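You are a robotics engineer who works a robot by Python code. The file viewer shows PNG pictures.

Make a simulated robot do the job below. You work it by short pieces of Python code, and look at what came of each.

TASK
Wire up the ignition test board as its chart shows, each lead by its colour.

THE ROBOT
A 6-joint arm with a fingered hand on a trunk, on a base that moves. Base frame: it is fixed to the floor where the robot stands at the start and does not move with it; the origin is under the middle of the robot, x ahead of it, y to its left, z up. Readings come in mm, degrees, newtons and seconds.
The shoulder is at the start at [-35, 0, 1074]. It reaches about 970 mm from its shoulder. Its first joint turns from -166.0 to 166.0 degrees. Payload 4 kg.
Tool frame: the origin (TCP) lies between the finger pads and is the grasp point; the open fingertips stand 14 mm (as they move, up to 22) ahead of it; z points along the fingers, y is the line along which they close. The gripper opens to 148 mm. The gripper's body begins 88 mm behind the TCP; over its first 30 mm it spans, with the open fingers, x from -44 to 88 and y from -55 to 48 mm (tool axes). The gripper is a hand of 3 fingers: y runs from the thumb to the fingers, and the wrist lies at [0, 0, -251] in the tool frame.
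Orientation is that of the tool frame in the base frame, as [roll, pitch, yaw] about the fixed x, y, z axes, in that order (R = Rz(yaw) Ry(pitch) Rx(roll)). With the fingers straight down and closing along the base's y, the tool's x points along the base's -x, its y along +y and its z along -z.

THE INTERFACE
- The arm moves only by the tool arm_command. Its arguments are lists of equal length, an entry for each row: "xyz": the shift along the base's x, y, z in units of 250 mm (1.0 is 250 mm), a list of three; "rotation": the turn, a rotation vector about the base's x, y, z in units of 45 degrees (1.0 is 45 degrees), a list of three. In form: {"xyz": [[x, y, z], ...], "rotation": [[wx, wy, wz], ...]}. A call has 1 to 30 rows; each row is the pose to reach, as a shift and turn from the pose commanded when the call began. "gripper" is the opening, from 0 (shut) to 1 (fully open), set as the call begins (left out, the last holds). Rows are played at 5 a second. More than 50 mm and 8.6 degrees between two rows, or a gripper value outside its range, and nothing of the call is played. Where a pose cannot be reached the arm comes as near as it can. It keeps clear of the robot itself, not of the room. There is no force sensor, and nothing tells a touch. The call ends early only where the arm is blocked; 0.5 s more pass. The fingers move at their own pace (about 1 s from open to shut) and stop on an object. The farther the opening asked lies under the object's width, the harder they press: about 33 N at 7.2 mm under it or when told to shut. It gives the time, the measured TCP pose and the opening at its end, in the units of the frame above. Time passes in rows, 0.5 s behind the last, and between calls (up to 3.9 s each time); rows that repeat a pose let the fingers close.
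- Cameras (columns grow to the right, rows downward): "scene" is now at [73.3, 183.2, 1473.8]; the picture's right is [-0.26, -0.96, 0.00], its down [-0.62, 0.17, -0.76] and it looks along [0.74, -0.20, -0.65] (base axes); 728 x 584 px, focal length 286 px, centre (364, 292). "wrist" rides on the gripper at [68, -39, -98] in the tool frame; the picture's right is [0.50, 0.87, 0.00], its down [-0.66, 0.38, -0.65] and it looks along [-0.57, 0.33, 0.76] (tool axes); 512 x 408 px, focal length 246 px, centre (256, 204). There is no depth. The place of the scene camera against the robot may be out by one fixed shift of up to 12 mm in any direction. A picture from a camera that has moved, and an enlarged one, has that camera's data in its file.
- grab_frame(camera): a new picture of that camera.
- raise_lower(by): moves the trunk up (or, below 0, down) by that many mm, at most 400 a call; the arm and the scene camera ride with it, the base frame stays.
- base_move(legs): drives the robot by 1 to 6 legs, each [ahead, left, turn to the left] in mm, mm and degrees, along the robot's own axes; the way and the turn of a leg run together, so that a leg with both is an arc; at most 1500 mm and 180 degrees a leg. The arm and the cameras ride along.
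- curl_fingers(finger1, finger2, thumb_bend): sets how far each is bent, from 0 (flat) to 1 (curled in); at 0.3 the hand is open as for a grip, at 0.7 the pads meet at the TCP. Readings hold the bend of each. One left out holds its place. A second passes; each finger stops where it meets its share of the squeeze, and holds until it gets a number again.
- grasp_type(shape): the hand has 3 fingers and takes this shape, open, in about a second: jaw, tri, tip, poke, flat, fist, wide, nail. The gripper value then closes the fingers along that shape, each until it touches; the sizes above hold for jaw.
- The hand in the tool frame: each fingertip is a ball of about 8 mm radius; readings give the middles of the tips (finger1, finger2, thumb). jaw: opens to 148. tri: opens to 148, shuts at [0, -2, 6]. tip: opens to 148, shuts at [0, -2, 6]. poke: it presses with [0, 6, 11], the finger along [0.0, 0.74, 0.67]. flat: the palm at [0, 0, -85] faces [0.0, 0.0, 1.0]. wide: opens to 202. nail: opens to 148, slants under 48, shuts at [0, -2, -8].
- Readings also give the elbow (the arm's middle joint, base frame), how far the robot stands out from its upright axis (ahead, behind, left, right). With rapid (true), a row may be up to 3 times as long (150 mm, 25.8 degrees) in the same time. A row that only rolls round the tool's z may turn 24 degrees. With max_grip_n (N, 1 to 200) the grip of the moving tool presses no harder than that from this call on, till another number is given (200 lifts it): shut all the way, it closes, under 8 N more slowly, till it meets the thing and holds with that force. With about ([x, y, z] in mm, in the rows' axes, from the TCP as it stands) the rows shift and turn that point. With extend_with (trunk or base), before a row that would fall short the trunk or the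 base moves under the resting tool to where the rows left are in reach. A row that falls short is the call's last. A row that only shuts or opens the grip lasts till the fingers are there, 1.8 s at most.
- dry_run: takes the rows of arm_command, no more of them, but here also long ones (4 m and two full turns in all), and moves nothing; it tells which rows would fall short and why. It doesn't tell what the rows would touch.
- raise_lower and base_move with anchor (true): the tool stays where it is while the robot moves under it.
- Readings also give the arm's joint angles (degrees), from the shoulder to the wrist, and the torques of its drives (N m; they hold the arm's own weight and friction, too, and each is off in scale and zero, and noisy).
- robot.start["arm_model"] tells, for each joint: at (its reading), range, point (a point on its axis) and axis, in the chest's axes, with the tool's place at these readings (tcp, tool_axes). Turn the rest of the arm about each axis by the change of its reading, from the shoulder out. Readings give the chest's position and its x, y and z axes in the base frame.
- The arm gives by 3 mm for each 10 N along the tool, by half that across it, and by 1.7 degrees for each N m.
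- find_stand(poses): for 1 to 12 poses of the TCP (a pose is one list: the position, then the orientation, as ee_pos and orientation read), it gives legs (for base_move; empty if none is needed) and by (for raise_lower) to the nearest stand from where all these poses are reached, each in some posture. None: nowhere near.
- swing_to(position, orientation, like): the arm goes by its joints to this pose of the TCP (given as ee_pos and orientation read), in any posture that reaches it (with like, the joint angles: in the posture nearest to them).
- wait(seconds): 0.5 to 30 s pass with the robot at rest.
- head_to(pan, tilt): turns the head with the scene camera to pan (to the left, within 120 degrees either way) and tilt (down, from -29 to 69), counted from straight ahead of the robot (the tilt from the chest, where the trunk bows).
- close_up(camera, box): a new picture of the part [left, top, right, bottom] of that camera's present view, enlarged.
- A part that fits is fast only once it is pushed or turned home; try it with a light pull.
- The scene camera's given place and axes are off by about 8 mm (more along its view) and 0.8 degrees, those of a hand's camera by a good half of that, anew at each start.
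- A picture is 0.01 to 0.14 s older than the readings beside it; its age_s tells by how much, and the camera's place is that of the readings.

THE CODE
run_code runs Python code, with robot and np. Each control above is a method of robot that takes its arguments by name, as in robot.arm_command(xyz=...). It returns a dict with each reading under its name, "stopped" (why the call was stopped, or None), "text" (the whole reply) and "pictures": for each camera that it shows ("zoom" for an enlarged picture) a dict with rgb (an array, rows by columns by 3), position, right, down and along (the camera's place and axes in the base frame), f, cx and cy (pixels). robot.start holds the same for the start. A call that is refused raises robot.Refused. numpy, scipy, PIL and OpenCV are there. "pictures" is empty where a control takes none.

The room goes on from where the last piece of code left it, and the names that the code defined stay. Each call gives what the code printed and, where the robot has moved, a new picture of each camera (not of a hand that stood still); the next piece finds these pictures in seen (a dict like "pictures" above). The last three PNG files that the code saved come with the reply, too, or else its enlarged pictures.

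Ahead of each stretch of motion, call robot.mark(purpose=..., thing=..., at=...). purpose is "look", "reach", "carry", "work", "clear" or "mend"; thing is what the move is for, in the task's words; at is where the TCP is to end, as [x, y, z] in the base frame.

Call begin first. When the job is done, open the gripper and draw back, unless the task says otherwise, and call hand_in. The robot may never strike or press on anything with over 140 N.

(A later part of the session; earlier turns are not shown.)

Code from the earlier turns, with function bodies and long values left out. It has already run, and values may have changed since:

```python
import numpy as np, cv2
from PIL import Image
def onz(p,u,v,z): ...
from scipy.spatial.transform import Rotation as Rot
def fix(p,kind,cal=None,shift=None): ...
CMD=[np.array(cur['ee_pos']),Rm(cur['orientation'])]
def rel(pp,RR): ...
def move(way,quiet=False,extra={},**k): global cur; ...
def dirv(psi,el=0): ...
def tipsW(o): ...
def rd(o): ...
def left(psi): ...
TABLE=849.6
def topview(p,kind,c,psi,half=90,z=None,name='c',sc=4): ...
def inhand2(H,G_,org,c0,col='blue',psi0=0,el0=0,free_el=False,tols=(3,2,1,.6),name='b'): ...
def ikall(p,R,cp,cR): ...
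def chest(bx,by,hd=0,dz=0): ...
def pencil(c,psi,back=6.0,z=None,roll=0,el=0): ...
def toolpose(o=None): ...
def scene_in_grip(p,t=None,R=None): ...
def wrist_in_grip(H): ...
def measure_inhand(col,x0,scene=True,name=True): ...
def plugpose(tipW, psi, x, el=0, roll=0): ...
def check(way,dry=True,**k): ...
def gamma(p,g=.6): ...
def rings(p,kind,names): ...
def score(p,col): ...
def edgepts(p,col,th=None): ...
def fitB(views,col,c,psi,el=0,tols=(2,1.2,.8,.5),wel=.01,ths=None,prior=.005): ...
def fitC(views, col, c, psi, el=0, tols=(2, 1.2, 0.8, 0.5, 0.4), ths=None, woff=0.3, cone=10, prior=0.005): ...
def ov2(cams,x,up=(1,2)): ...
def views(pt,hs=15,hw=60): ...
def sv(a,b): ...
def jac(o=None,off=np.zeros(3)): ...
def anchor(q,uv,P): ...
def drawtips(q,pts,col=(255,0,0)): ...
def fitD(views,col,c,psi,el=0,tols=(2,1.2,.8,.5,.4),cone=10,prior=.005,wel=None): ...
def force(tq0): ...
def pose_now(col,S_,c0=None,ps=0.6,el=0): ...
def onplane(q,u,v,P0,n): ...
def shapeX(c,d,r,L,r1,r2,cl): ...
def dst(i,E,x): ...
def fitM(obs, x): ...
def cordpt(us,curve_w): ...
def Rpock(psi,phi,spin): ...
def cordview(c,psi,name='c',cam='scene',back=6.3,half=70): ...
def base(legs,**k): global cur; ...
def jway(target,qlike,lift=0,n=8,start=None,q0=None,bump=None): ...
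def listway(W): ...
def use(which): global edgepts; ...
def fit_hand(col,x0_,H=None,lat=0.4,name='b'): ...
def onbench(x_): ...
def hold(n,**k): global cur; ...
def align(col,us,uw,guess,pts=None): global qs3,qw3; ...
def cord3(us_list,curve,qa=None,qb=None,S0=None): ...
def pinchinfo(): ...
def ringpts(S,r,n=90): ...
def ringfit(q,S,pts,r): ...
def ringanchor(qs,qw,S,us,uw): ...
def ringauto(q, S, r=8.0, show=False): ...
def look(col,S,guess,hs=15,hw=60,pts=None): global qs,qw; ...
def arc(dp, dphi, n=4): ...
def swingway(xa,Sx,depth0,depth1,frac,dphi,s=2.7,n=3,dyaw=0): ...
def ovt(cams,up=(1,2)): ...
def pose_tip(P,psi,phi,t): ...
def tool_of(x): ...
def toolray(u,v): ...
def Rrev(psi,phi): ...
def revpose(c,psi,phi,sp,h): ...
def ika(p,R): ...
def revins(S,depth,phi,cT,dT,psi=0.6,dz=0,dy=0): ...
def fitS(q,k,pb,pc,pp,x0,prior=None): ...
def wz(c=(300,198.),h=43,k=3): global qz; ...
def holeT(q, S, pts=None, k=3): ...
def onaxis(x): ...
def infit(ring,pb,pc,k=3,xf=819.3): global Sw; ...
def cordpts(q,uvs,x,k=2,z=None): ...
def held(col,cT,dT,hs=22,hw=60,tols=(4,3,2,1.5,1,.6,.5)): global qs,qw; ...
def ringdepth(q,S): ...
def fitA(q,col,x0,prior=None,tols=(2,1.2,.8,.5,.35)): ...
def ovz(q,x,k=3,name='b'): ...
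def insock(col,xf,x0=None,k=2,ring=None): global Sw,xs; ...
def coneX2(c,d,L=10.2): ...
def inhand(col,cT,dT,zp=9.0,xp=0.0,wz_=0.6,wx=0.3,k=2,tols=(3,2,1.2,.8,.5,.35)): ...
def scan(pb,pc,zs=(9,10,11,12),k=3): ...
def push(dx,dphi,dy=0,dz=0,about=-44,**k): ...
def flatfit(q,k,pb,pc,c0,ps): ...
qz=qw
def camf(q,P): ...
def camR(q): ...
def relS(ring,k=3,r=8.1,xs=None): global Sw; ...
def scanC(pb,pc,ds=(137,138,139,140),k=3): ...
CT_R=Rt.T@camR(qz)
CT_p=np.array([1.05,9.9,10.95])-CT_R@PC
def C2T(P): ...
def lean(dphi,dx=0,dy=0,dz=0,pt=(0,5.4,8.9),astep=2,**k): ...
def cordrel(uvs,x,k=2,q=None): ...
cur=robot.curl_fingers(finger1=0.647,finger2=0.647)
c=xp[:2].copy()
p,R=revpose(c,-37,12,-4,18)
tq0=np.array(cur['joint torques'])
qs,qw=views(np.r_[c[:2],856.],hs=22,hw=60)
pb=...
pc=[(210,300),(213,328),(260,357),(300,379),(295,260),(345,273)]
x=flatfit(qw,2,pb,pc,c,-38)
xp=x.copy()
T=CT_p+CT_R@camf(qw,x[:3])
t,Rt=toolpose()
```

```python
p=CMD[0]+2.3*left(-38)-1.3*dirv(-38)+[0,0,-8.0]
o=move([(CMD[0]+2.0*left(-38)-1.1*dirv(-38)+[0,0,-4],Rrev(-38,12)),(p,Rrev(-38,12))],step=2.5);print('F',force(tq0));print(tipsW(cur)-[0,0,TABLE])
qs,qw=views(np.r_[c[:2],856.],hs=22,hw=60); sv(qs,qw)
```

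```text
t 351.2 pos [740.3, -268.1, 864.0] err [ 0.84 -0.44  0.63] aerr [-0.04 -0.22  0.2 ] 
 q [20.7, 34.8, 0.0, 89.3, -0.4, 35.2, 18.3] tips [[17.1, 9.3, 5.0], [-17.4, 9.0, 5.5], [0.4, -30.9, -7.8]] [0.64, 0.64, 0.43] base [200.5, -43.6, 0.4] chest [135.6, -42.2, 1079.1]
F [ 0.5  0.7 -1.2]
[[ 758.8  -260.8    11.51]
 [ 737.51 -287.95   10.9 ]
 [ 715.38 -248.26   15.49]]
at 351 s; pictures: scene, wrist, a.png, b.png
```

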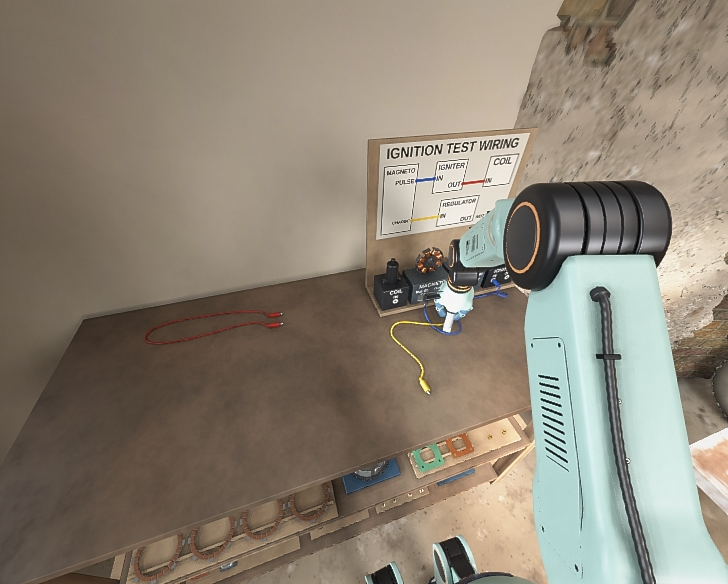

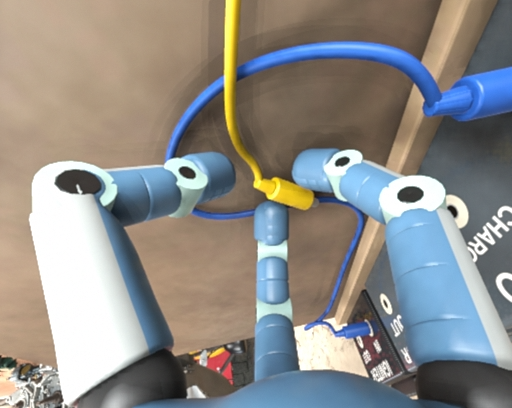

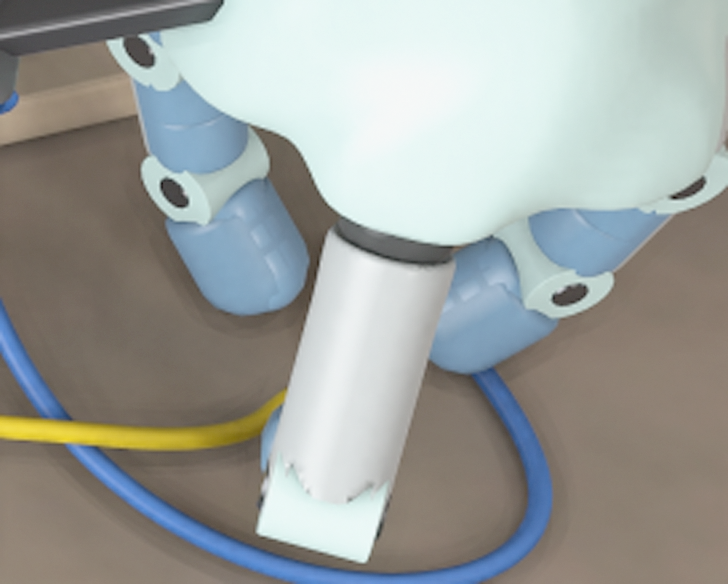

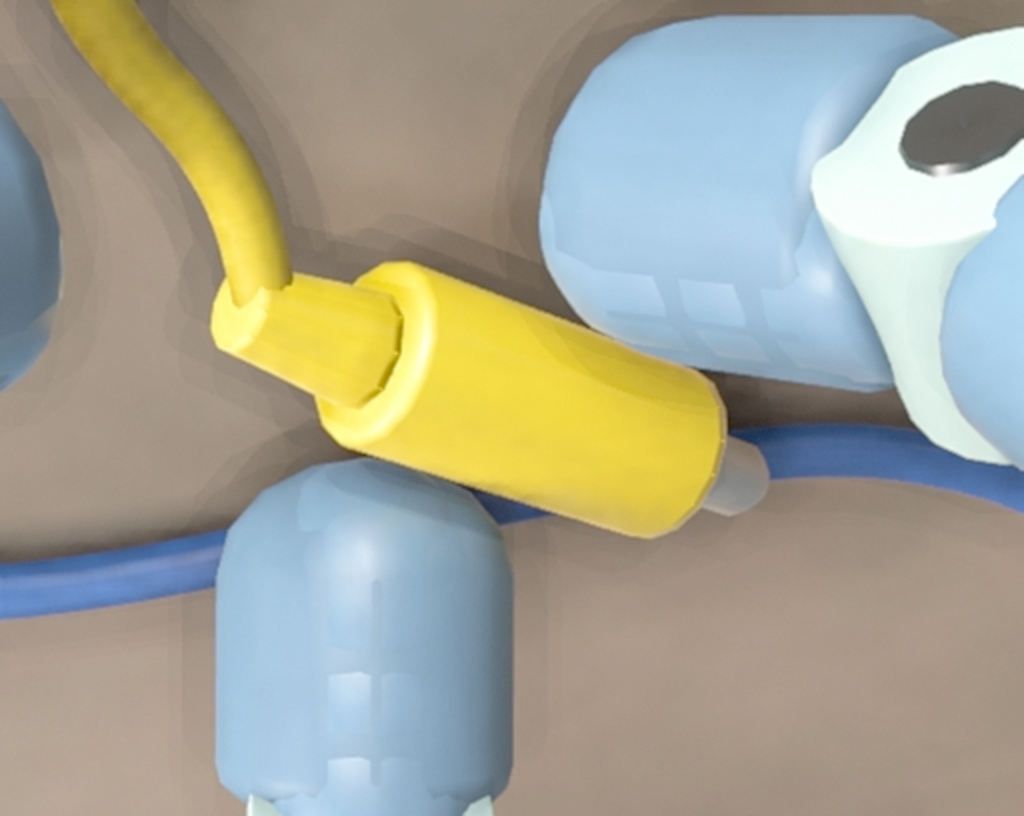

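```python
cur=robot.curl_fingers(finger1=0.682,finger2=0.682);rd(cur)
print(cur['ee_pos'],'F',force(tq0));print(tipsW(cur)-[0,0,TABLE])
wz((282,190),60,2);Image.open('b.png').save('a.png')
def lift(hs):
    global cur
    p0=CMD[0].copy();R=CMD[1].copy()
    x_,r_=rel(np.array([p0+[0,0,h] for h in hs]),Rot.from_matrix([R]*len(hs)))
    cur=robot.arm_command(xyz=x_,rotation=r_);CMD[0]=p0+[0,0,hs[-1]];rd(cur)
    print(cur['ee_pos'],'F',force(tq0));print(tipsW(cur)-[0,0,TABLE])
robot.mark(purpose='carry',thing='yellow plug',at=[740,-268,882])
lift((1.5,3,5,8,13,18))
wz((282,190),60,3)
```

```text
352.4 [0.67, 0.67, 0.43] [[12.5, 4.4, 7.3], [-10.8, 4.9, 6.5], [0.4, -30.9, -7.8]]
[739.1, -268.6, 864.6] F [-0.1  1.1 -5.4]
[[ 751.42 -262.32    8.86]
 [ 737.35 -280.9     9.67]
 [ 714.21 -248.72   15.98]]
354.1 [0.66, 0.66, 0.43] [[10.8, 8.0, 6.6], [-10.9, 9.2, 5.3], [0.4, -30.9, -7.8]]
[739.2, -267.4, 881.0] F [ 0.4  0.3 -0.7]
[[ 753.12 -264.54   26.67]
 [ 740.49 -282.21   28.16]
 [ 714.31 -247.52   32.44]]
at 354 s; pictures: scene, wrist, a.png, b.png
```

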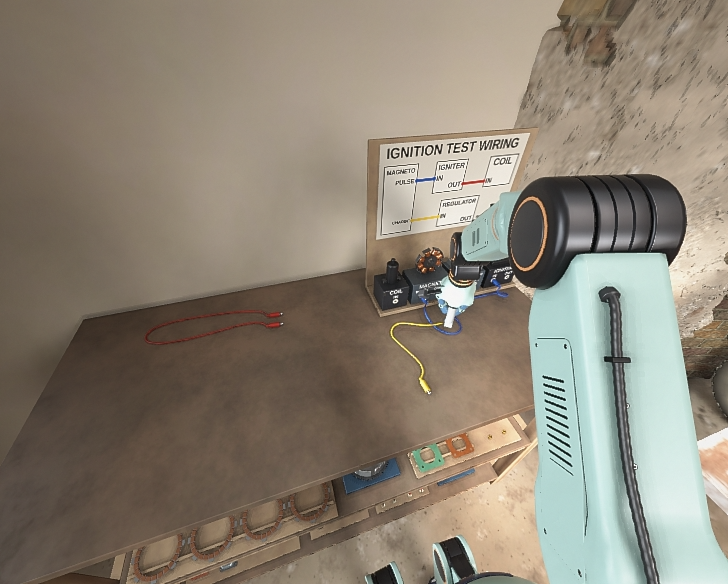

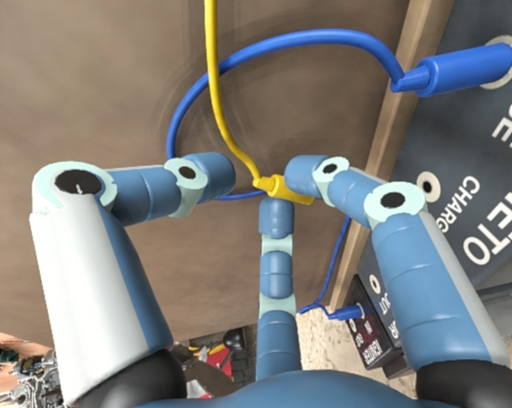

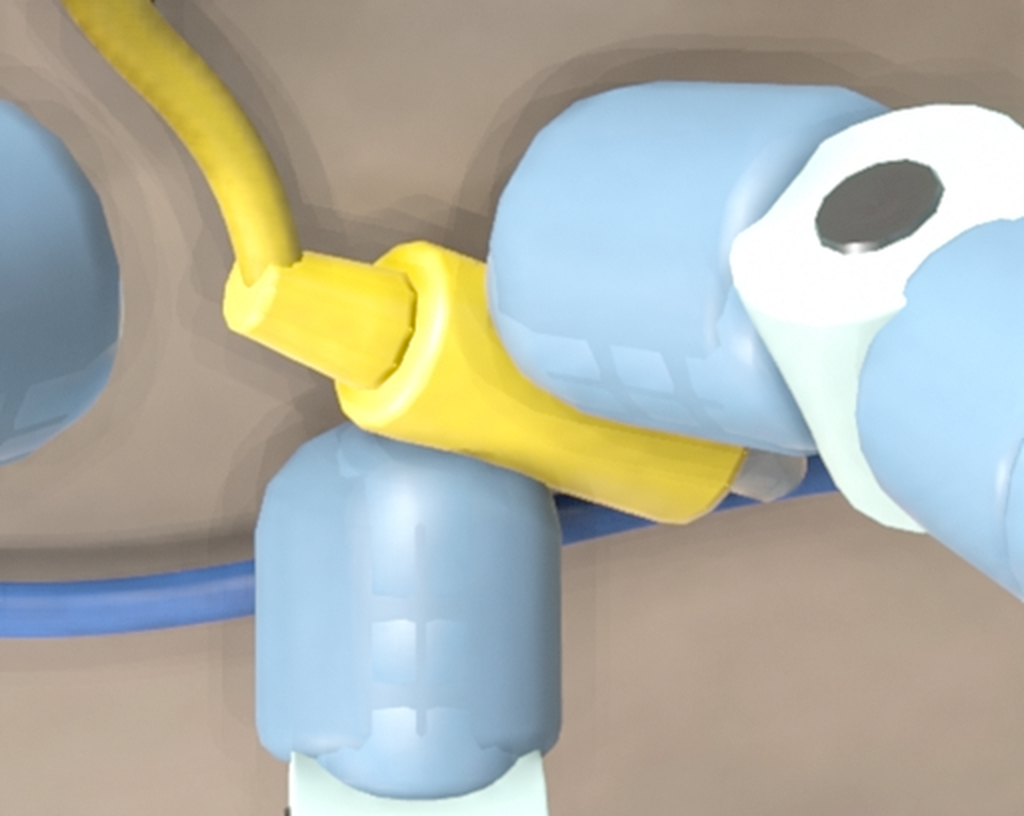

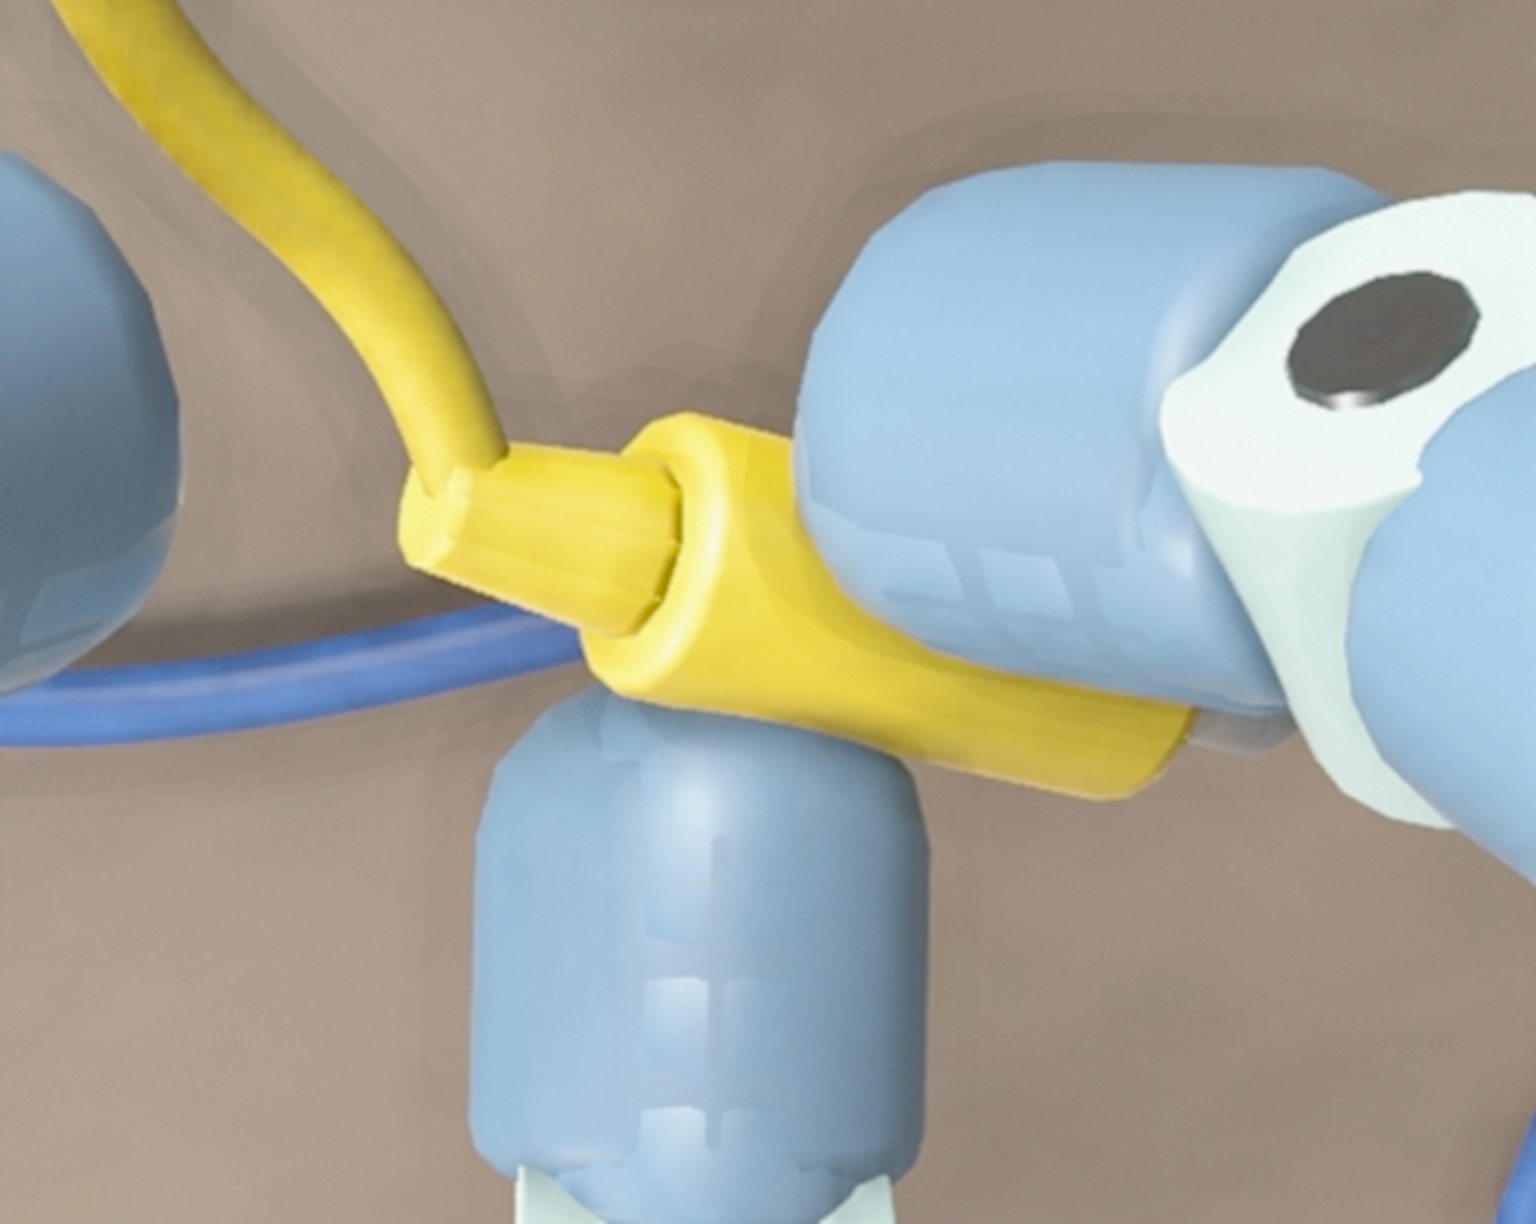

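```python
cur=robot.curl_fingers(thumb_bend=0.51);rd(cur)
wz((282,190),60,3)
```

```text
355.3 [0.7, 0.68, 0.51] [[4.5, 9.0, 4.2], [-9.3, 5.0, 6.3], [-0.2, -42.9, 5.7]]
at 355 s; pictures: scene, wrist, b.png
```

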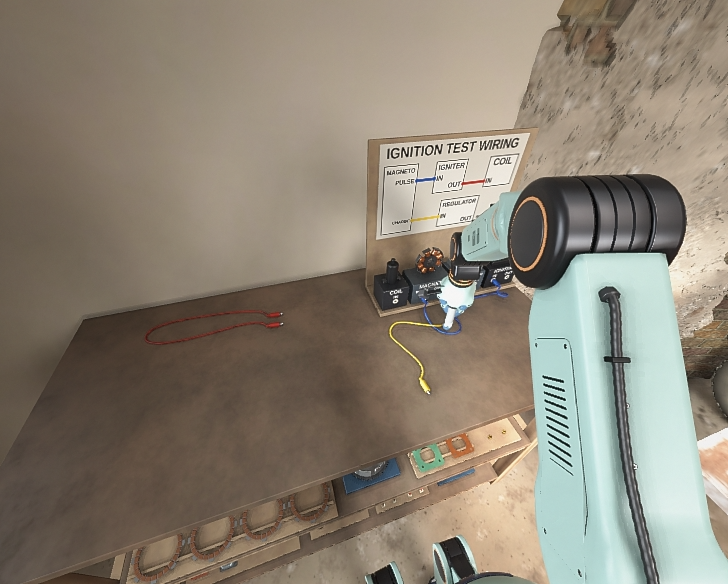

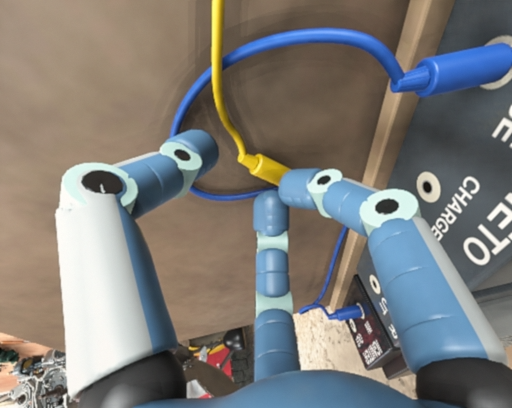

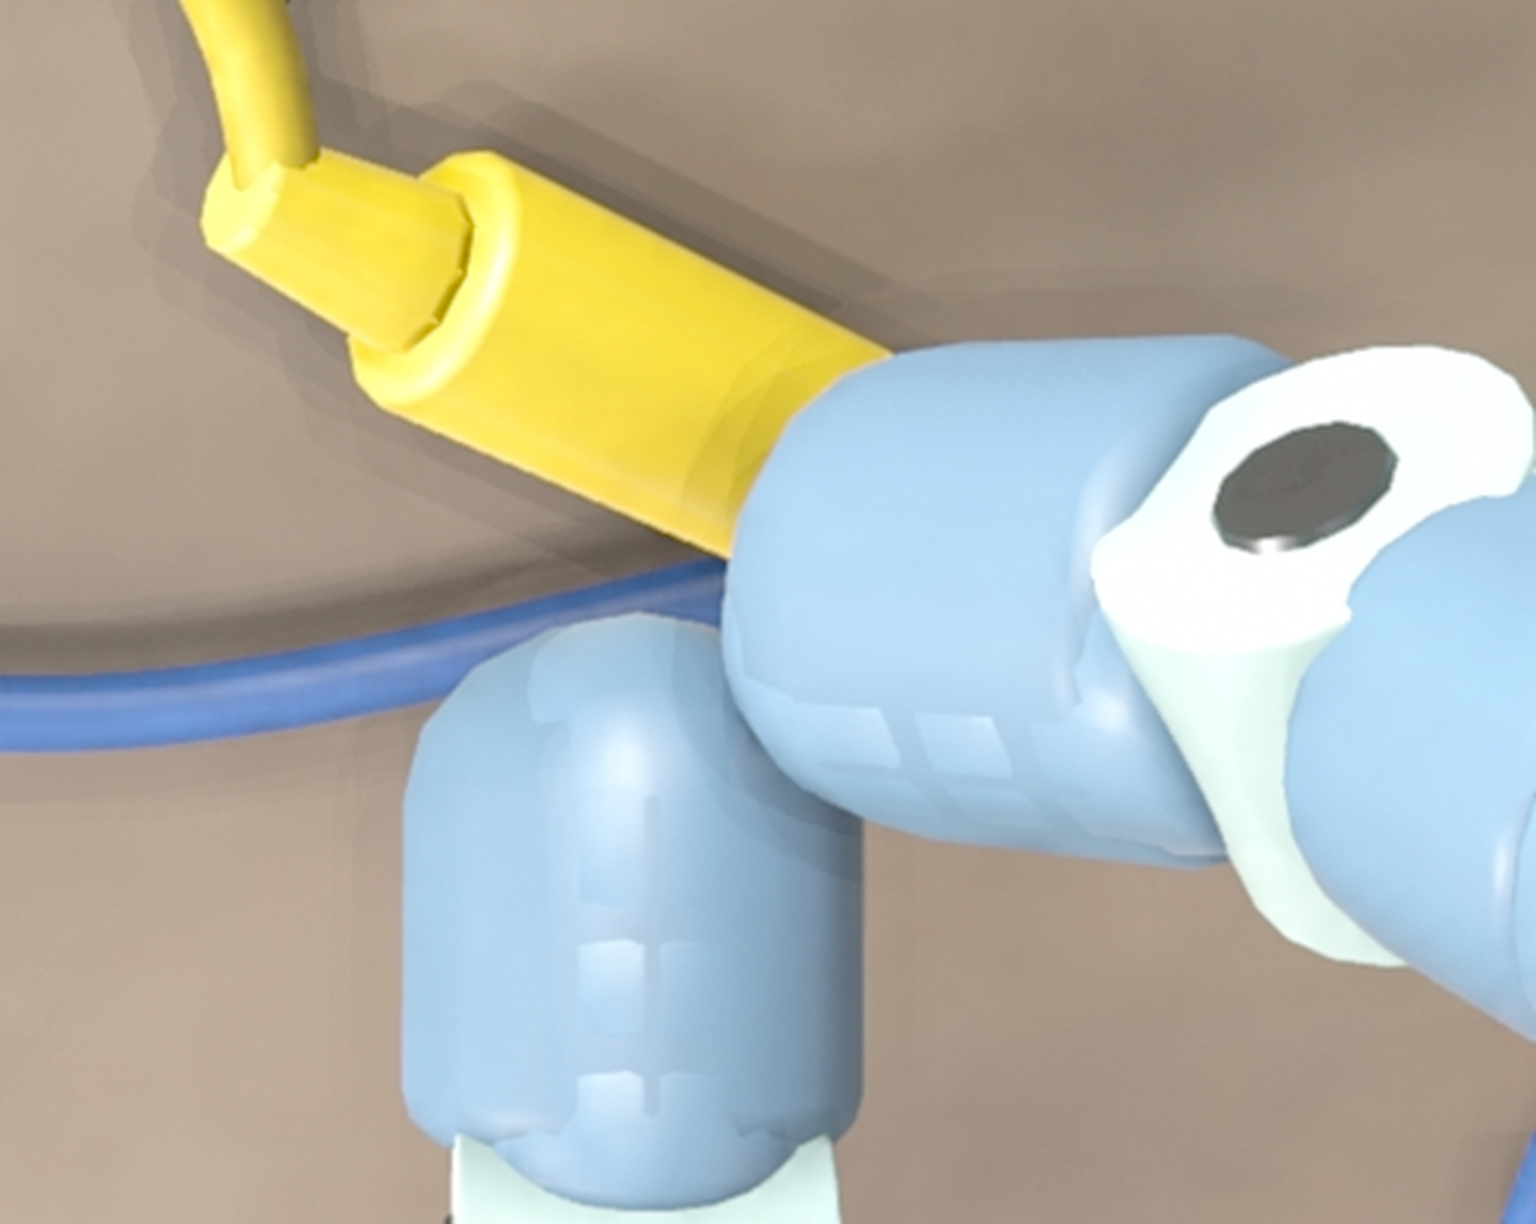

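```python
pb=[(349,345),(358,385),(385,409),(480,450),(600,501),(720,553),(885,353),(760,288),(620,217),(505,156),(470,153),(435,167)]
pc=[(202,210),(207,243),(270,286),(335,328),(325,152),(400,173)]
x=flatfit(qz,3,pb,pc,[749,-277],-38);xp=x.copy()
def nailpose(c,psi,yc,ztip,phi=0):
    # plug centre at tool y=yc, tip centres ztip above the bench
    R=Rrev(psi,phi);P=np.r_[c[:2],TABLE+ztip]-(yc-8)*dirv(psi);return P-R@np.array([0,8,-8.]),R
p,R=nailpose(xp,xp[3],16.5,24)
robot.mark(purpose='mend',thing='yellow plug',at=p.round(0).tolist())
o=move([(p+[0,0,14],Rrev(xp[3],5)),(p,R)],step=5,astep=2.2,extra={'gripper':24/148,'max_grip_n':200});rd(cur)
tq0=np.array(cur['joint torques']);print(tipsW(cur)-[0,0,TABLE])
qs,qw=views(xp[:3]-8*dirv(xp[3]),hs=22,hw=70); sv(qs,qw)
```

```text
[ 742.06 -274.25  856.03  -42.57   -1.15] 0.12
plug in tool [-3.64  1.14 25.68] [-0.08  0.97  0.23] tip above bench 5.972281068679877
t 357.2 pos [729.1, -263.3, 865.4] err [-0.81 -0.21 -0.2 ] aerr [-0.07  0.07 -0.13] 
 q [22.2, 39.6, 0.0, 78.2, 4.3, 53.4, 18.5] tips [[17.4, 9.4, -8.7], [-17.1, 9.9, -8.0], [-0.3, -20.4, -7.8]] [0.69, 0.69, 0.56] base [200.5, -43.6, 0.4] chest [135.7, -42.1, 1079.1]
357.2 [0.69, 0.69, 0.56] [[17.4, 9.4, -8.7], [-17.1, 9.9, -8.0], [-0.3, -20.4, -7.8]]
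[[ 747.82 -256.88   24.47]
 [ 724.79 -282.57   23.83]
 [ 713.91 -249.68   23.6 ]]
at 357 s; pictures: scene, wrist, a.png, b.png
```

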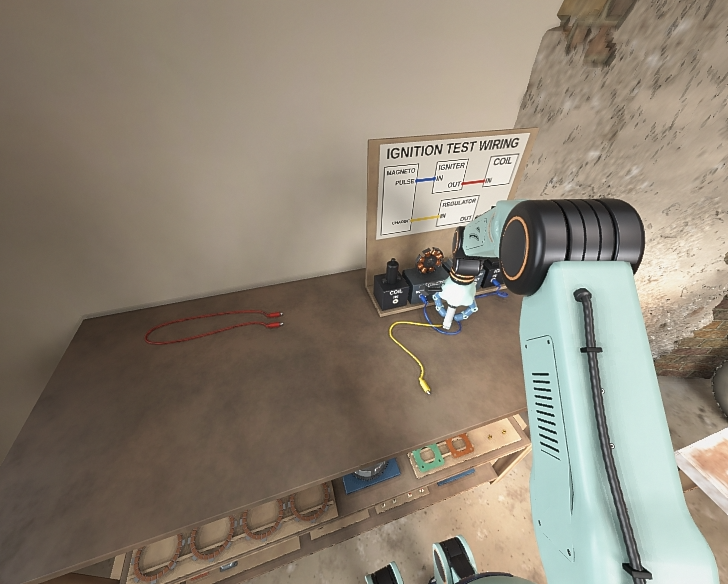

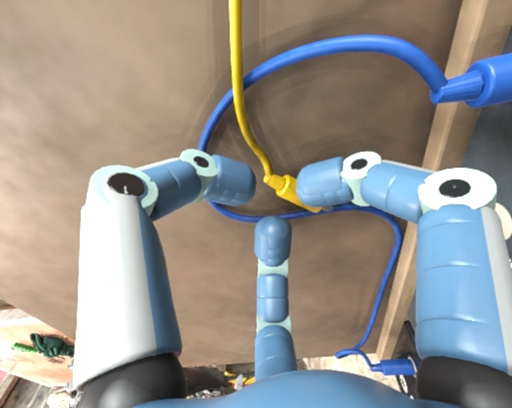

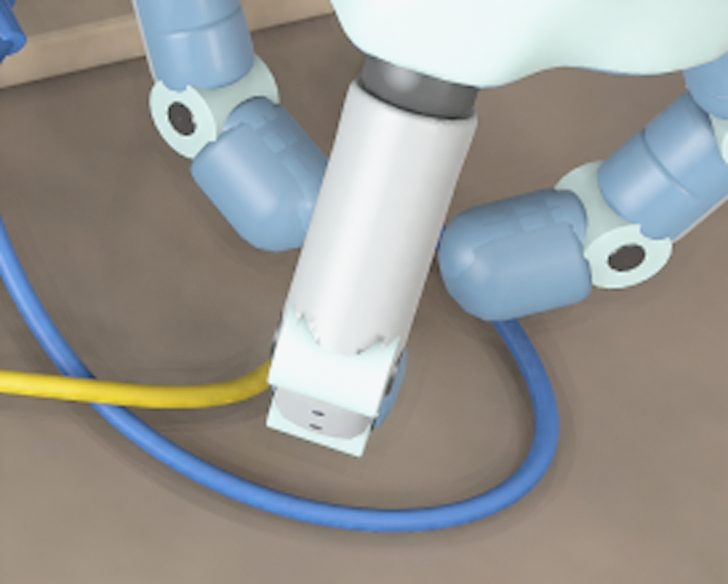

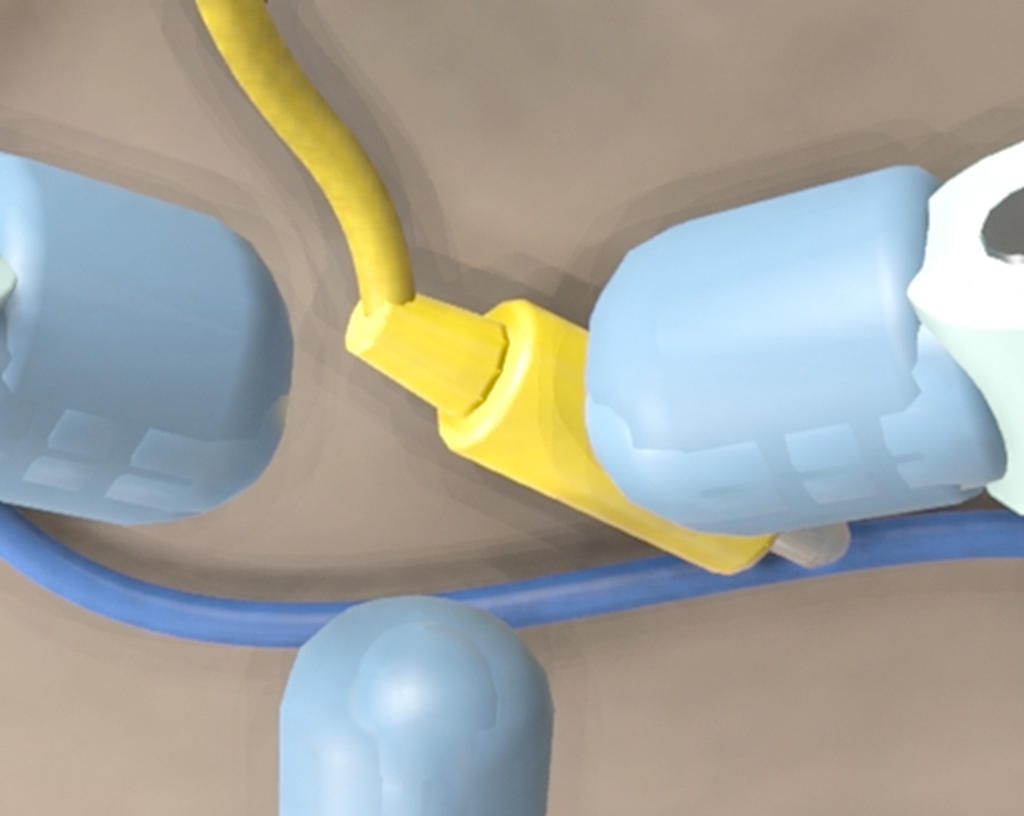

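```python
fw=fix(robot.grab_frame(camera='wrist')['pictures']['wrist'],'wrist')
def toolray(u,v):
    d=np.array([(u-fw['cx'])/fw['f'],(v-fw['cy'])/fw['f'],1]);return CT_p,CT_R@d
er=np.array([np.cos(np.radians(30)),np.sin(np.radians(30)),0]);et=np.array([.5,-.866,0])
for nm,uv,off in [('nail dist',(359,164),8),('nail mid',(455,188),9),('reg dist',(325,167),8),('reg mid',(391,199),9)]:
    o_,d_=toolray(*uv);s=(off-o_@et)/(d_@et);Pp=o_+s*d_-off*et;print(nm,'r',Pp@er,'y',Pp[1],'z',Pp[2],'px/mm',fw['f']/s)
pb=[(440,415),(443,440),(460,456),(530,487),(600,519),(680,556),(715,572),(738,572),(760,557),(583,329),(528,302),(505,303)]
pc=[(347,330),(349,350),(400,383),(430,402),(420,293),(470,310)]
x=flatfit(qw,2,pb,pc,xp[:2],xp[3]);xp=x.copy();print('C2T',CT_p+CT_R@camf(qw,x[:3]))
cordrel([(200,622),(300,625),(550,600),(650,582)],x)
```

```text
nail dist r 42.34772812738586 y 21.174025058134422 z -13.166683322652645 px/mm 2.4675075050497512
nail mid r 60.932295728316426 y 30.46647519038331 z -42.59721384054567 px/mm 3.474067997718951
reg dist r 29.663455824475292 y 14.831749374567611 z -5.522446736369119 px/mm 2.24468474979413
reg mid r 45.08838951917596 y 22.54434779645413 z -38.1711392313402 px/mm 3.1025900640149424
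[ 743.87 -273.72  856.07  -42.86   -0.59] 0.13
plug in tool [ 2.38 17.92  9.33] [-0.    1.    0.01] tip above bench 6.229140205451813
C2T [ 3.09 17.45  9.92]
[ 706.2 -289.9  852. ] along -16.6 left -37.5
[ 714.7 -292.1  852. ] along -8.9 left -33.3
[ 736.5 -293.6  852. ] along 8.1 left -19.5
[ 745.2 -293.2  852. ] along 14.2 left -13.4
at 357 s; pictures: none, as the robot has not moved
```

```python
ps=xp[3]
robot.mark(purpose='reach',thing='yellow plug',at=[731,-262,850])
p=CMD[0]+2.6*left(ps)+1.2*dirv(ps)
o=move([(p+[0,0,-6],CMD[1]),(p+[0,0,-14.2],CMD[1])],step=4);print('F',force(tq0));print(tipsW(cur)-[0,0,TABLE])
qs,qw=views(xp[:3]-8*dirv(xp[3]),hs=22,hw=70); sv(qs,qw)
```

```text
t 358.5 pos [732.3, -262.5, 850.6] err [-0.26 -0.5  -0.8 ] aerr [-0.07  0.07 -0.13] 
 q [21.9, 41.2, 0.0, 77.8, 4.3, 52.3, 18.7] tips [[17.4, 9.4, -8.7], [-17.1, 9.9, -8.0], [-0.3, -20.4, -7.8]] [0.69, 0.69, 0.56] base [200.5, -43.6, 0.4] chest [135.6, -42.1, 1079.1]
F [ 0.3  0.1 -0.1]
[[ 751.02 -256.08    9.67]
 [ 727.99 -281.77    9.03]
 [ 717.11 -248.88    8.8 ]]
at 359 s; pictures: scene, wrist, a.png, b.png
```

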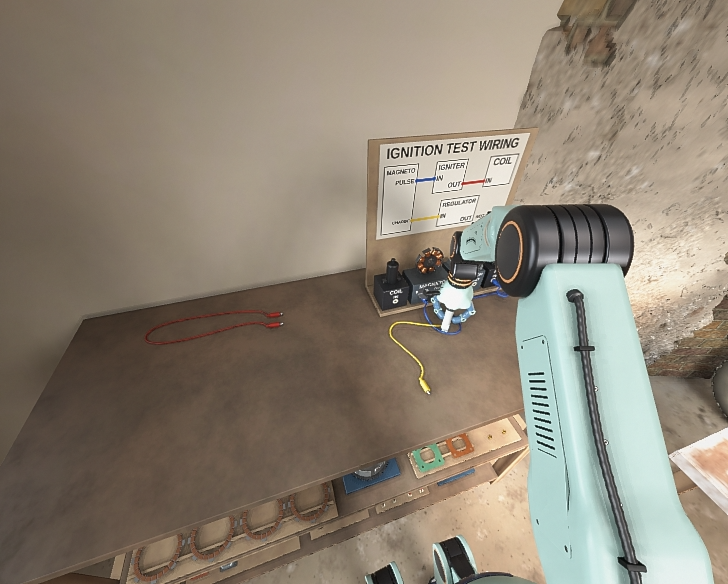

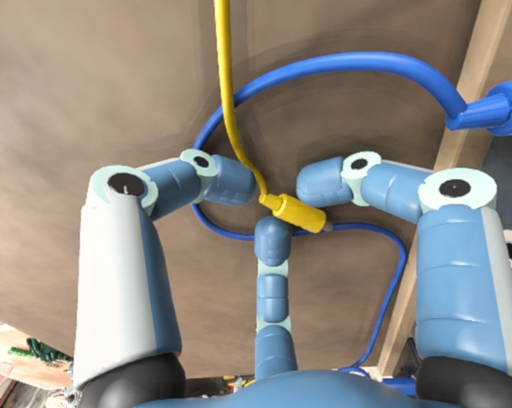

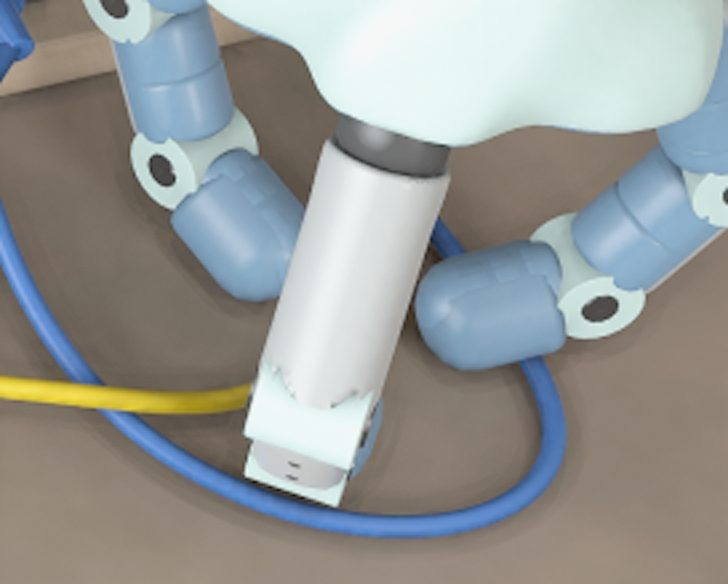

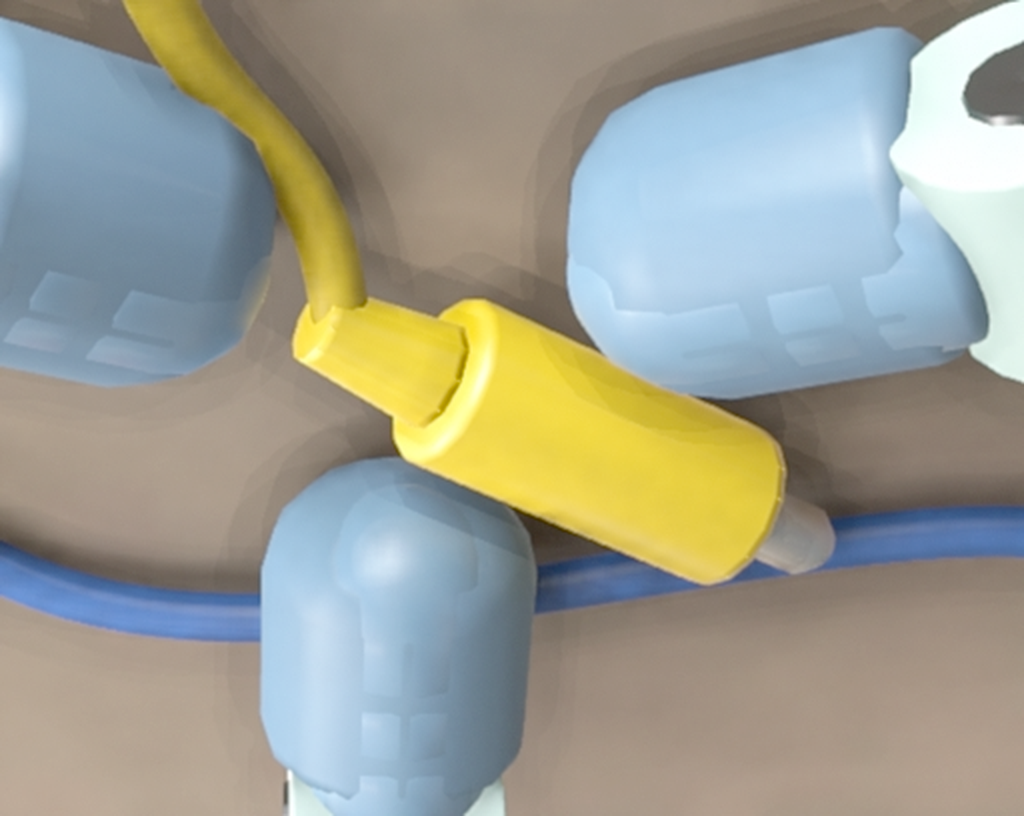

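```python
o=move([(CMD[0]+[0,0,-2.0],CMD[1])],step=2);print('F',force(tq0));print(tipsW(cur)-[0,0,TABLE])
qs,qw=views(xp[:3]-8*dirv(xp[3]),hs=22,hw=70); sv(qs,qw)
```

```text
t 359.2 pos [731.9, -262.7, 849.9] err [-0.66 -0.7   0.5 ] aerr [-0.07  0.07 -0.13] 
 q [21.9, 41.3, 0.0, 77.8, 4.3, 52.1, 18.7] tips [[17.4, 9.4, -8.7], [-17.1, 9.9, -8.0], [-0.3, -20.4, -7.8]] [0.69, 0.69, 0.56] base [200.5, -43.6, 0.4] chest [135.6, -42.1, 1079.1]
F [-0.1  0.2 -0.8]
[[ 750.62 -256.28    8.97]
 [ 727.59 -281.97    8.33]
 [ 716.71 -249.08    8.1 ]]
at 359 s; pictures: scene, wrist, a.png, b.png
```

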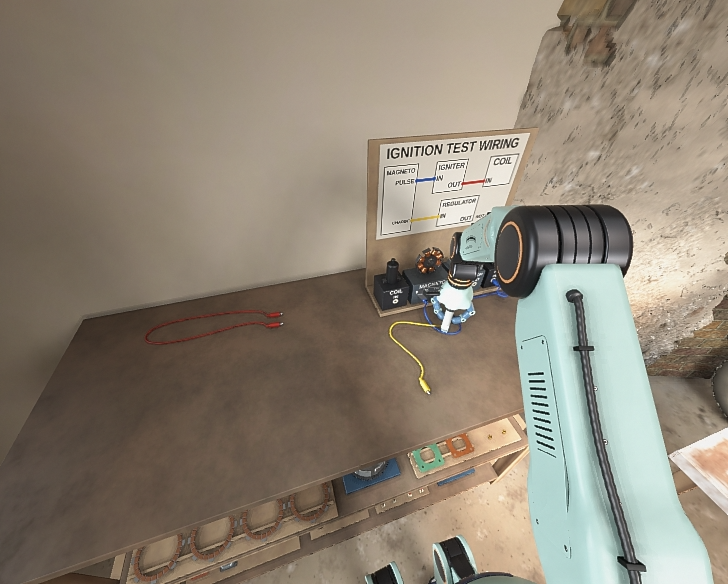

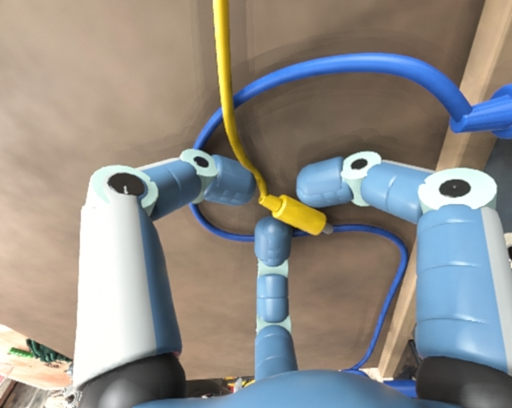

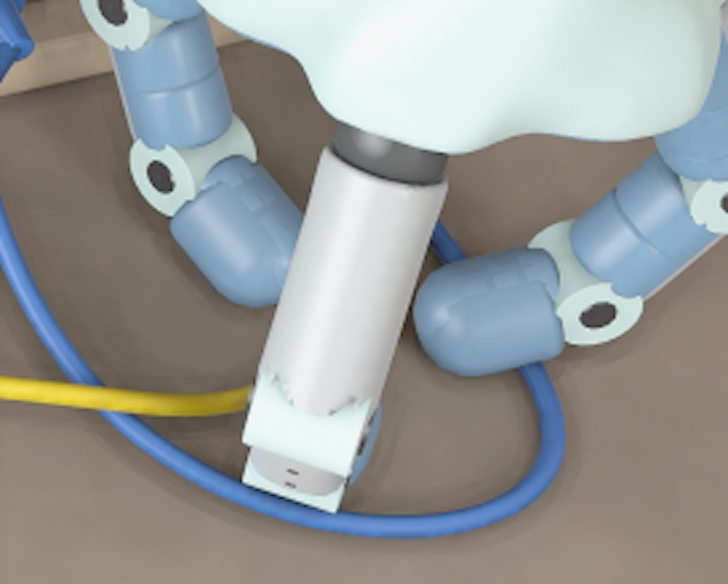

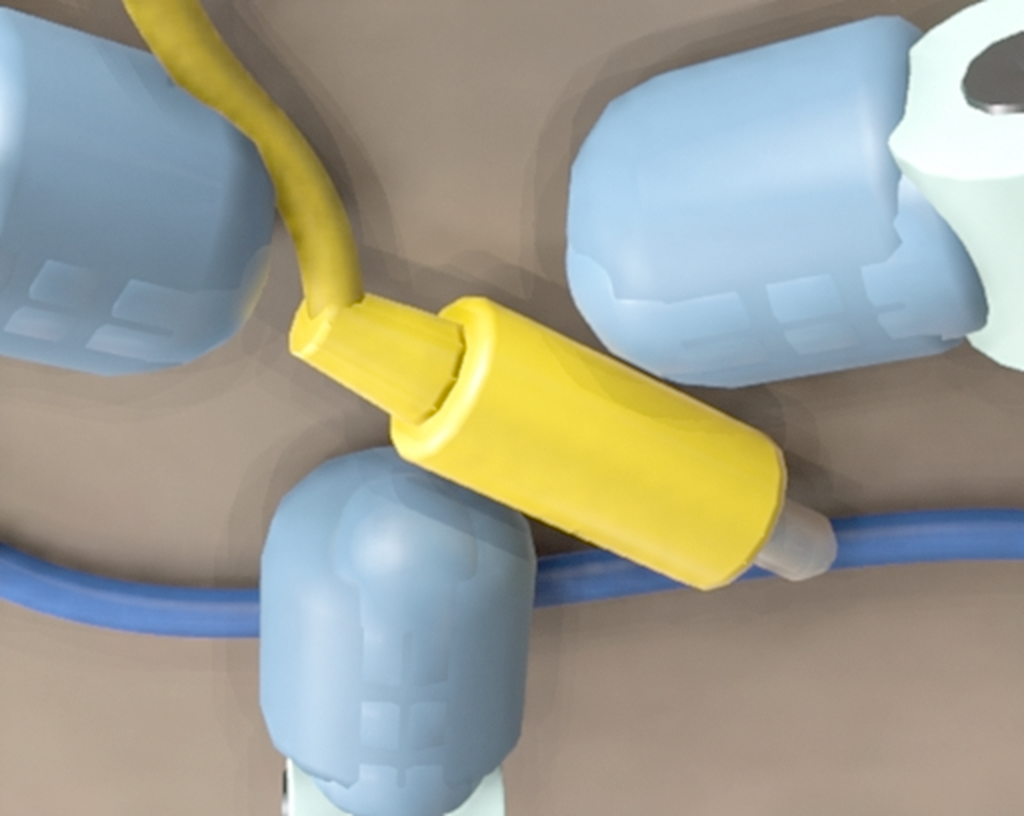

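```python
qw0=qw
o=move([(CMD[0]+[0,0,-1.5],CMD[1])],step=2);print('F',force(tq0));print(tipsW(cur)-[0,0,TABLE])
qs,qw=views(xp[:3]-8*dirv(xp[3]),hs=22,hw=70); sv(qs,qw)
for q in (qw0,qw):
    r=fitD([q],'yellow',xp[:3],xp[3],0,tols=(2,1,.6,.4),wel=.3);print(r,'cam',camf(q,r[0][:3]),'C2T',CT_p+CT_R@camf(q,r[0][:3]),q['position'])
```

```text
t 359.5 pos [731.8, -262.7, 849.7] err [-0.76 -0.7   1.8 ] aerr [-0.07  0.07 -0.13] 
 q [21.9, 41.3, 0.0, 77.8, 4.3, 52.0, 18.8] tips [[17.4, 9.4, -8.7], [-17.1, 9.9, -8.0], [-0.3, -20.4, -7.8]] [0.69, 0.69, 0.56] base [200.5, -43.6, 0.4] chest [135.5, -42.0, 1079.1]
F [ 0.3 -0.  -1.8]
[[ 750.52 -256.28    8.77]
 [ 727.49 -281.97    8.13]
 [ 716.61 -249.08    7.9 ]]
(array([ 742.74, -271.29,  857.73,  -42.96,   -0.08]), 0.09, [545]) cam [ 22.3    5.84 127.16] C2T [ 1.03 15.   -6.86] [ 739.85 -181.11  950.25]
(array([ 742.75, -271.37,  857.8 ,  -43.  ,   -0.07]), 0.1, [545]) cam [ 22.33   6.09 127.07] C2T [ 0.94 15.1  -7.09] [ 739.84 -181.01  950.05]
at 360 s; pictures: scene, wrist, a.png, b.png
```

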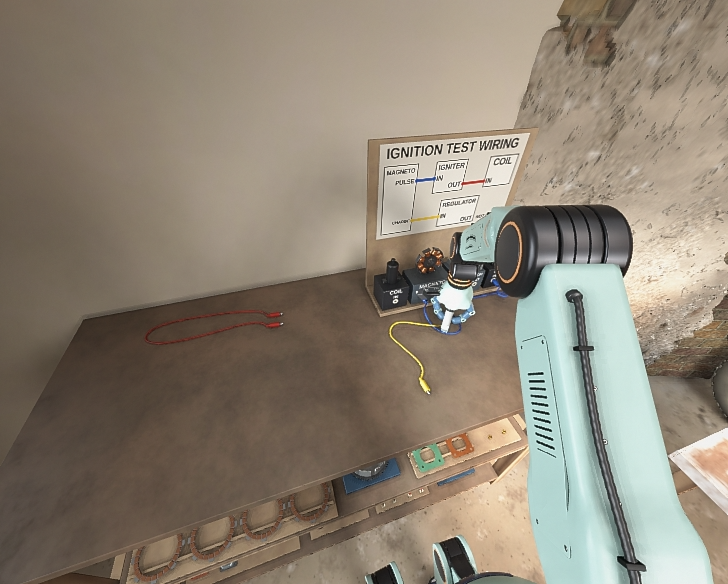

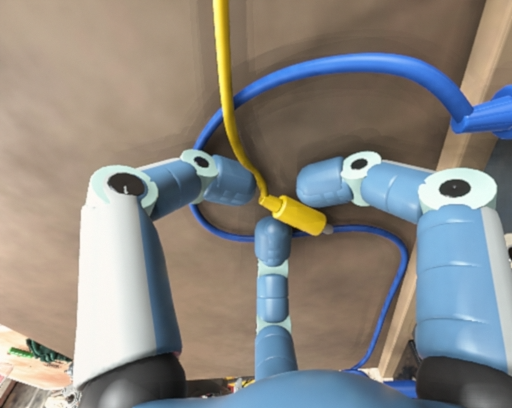

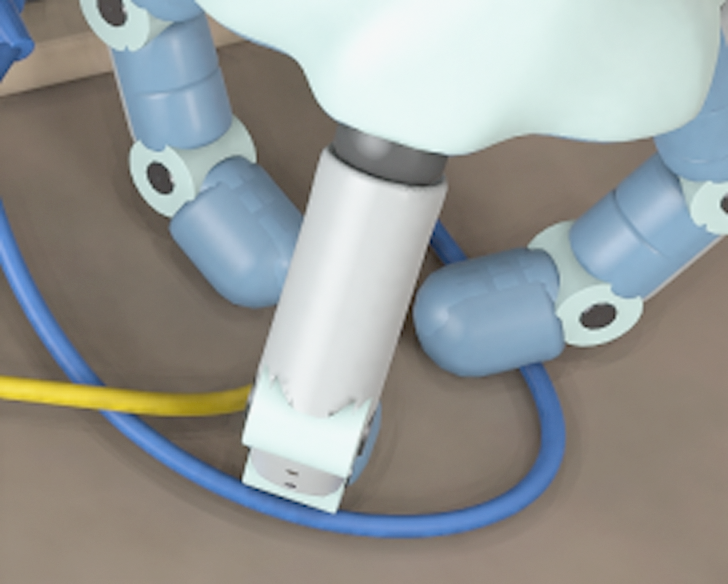

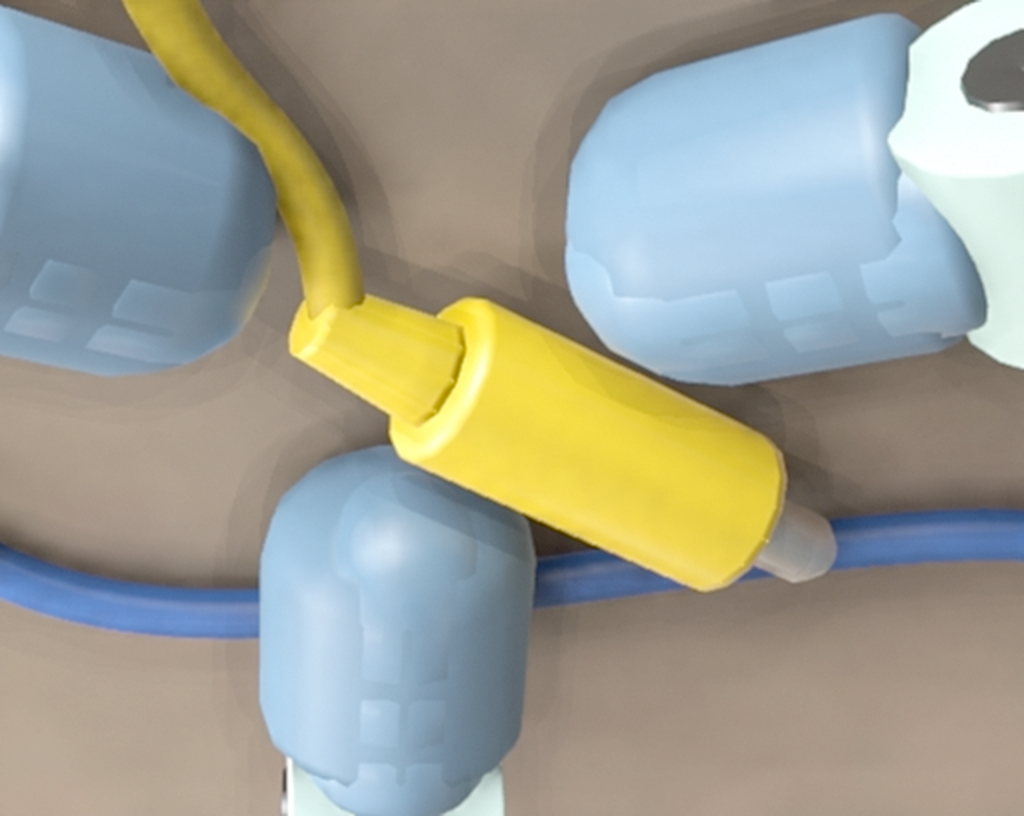

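```python
def grip(gap,cap=None,n=3,dp=(0,0,0)):
    global cur
    k={} if cap is None else {'max_grip_n':cap}
    cur=robot.arm_command(xyz=[list(np.array(dp)/250)]*n,rotation=[[0,0,0]]*n,gripper=gap/148,**k);CMD[0]=CMD[0]+dp
    rd(cur);print('gap',cur['finger_gap'],cur['ee_pos'],'F',force(tq0),'tips z',(tipsW(cur)[:,2]-TABLE).round(1))
grip(10,14,n=4)
wz((290,212),62,3)
```

```text
360.9 [0.75, 0.75, 0.62] [[8.8, 3.8, -10.7], [-9.3, 2.7, -11.9], [-0.1, -9.0, -10.7]]
gap 10.4 [733.3, -261.5, 848.7] F [-0.1 -0.1 -0.1] tips z [ 9.8 11.   9.8]
at 361 s; pictures: scene, wrist, b.png
```

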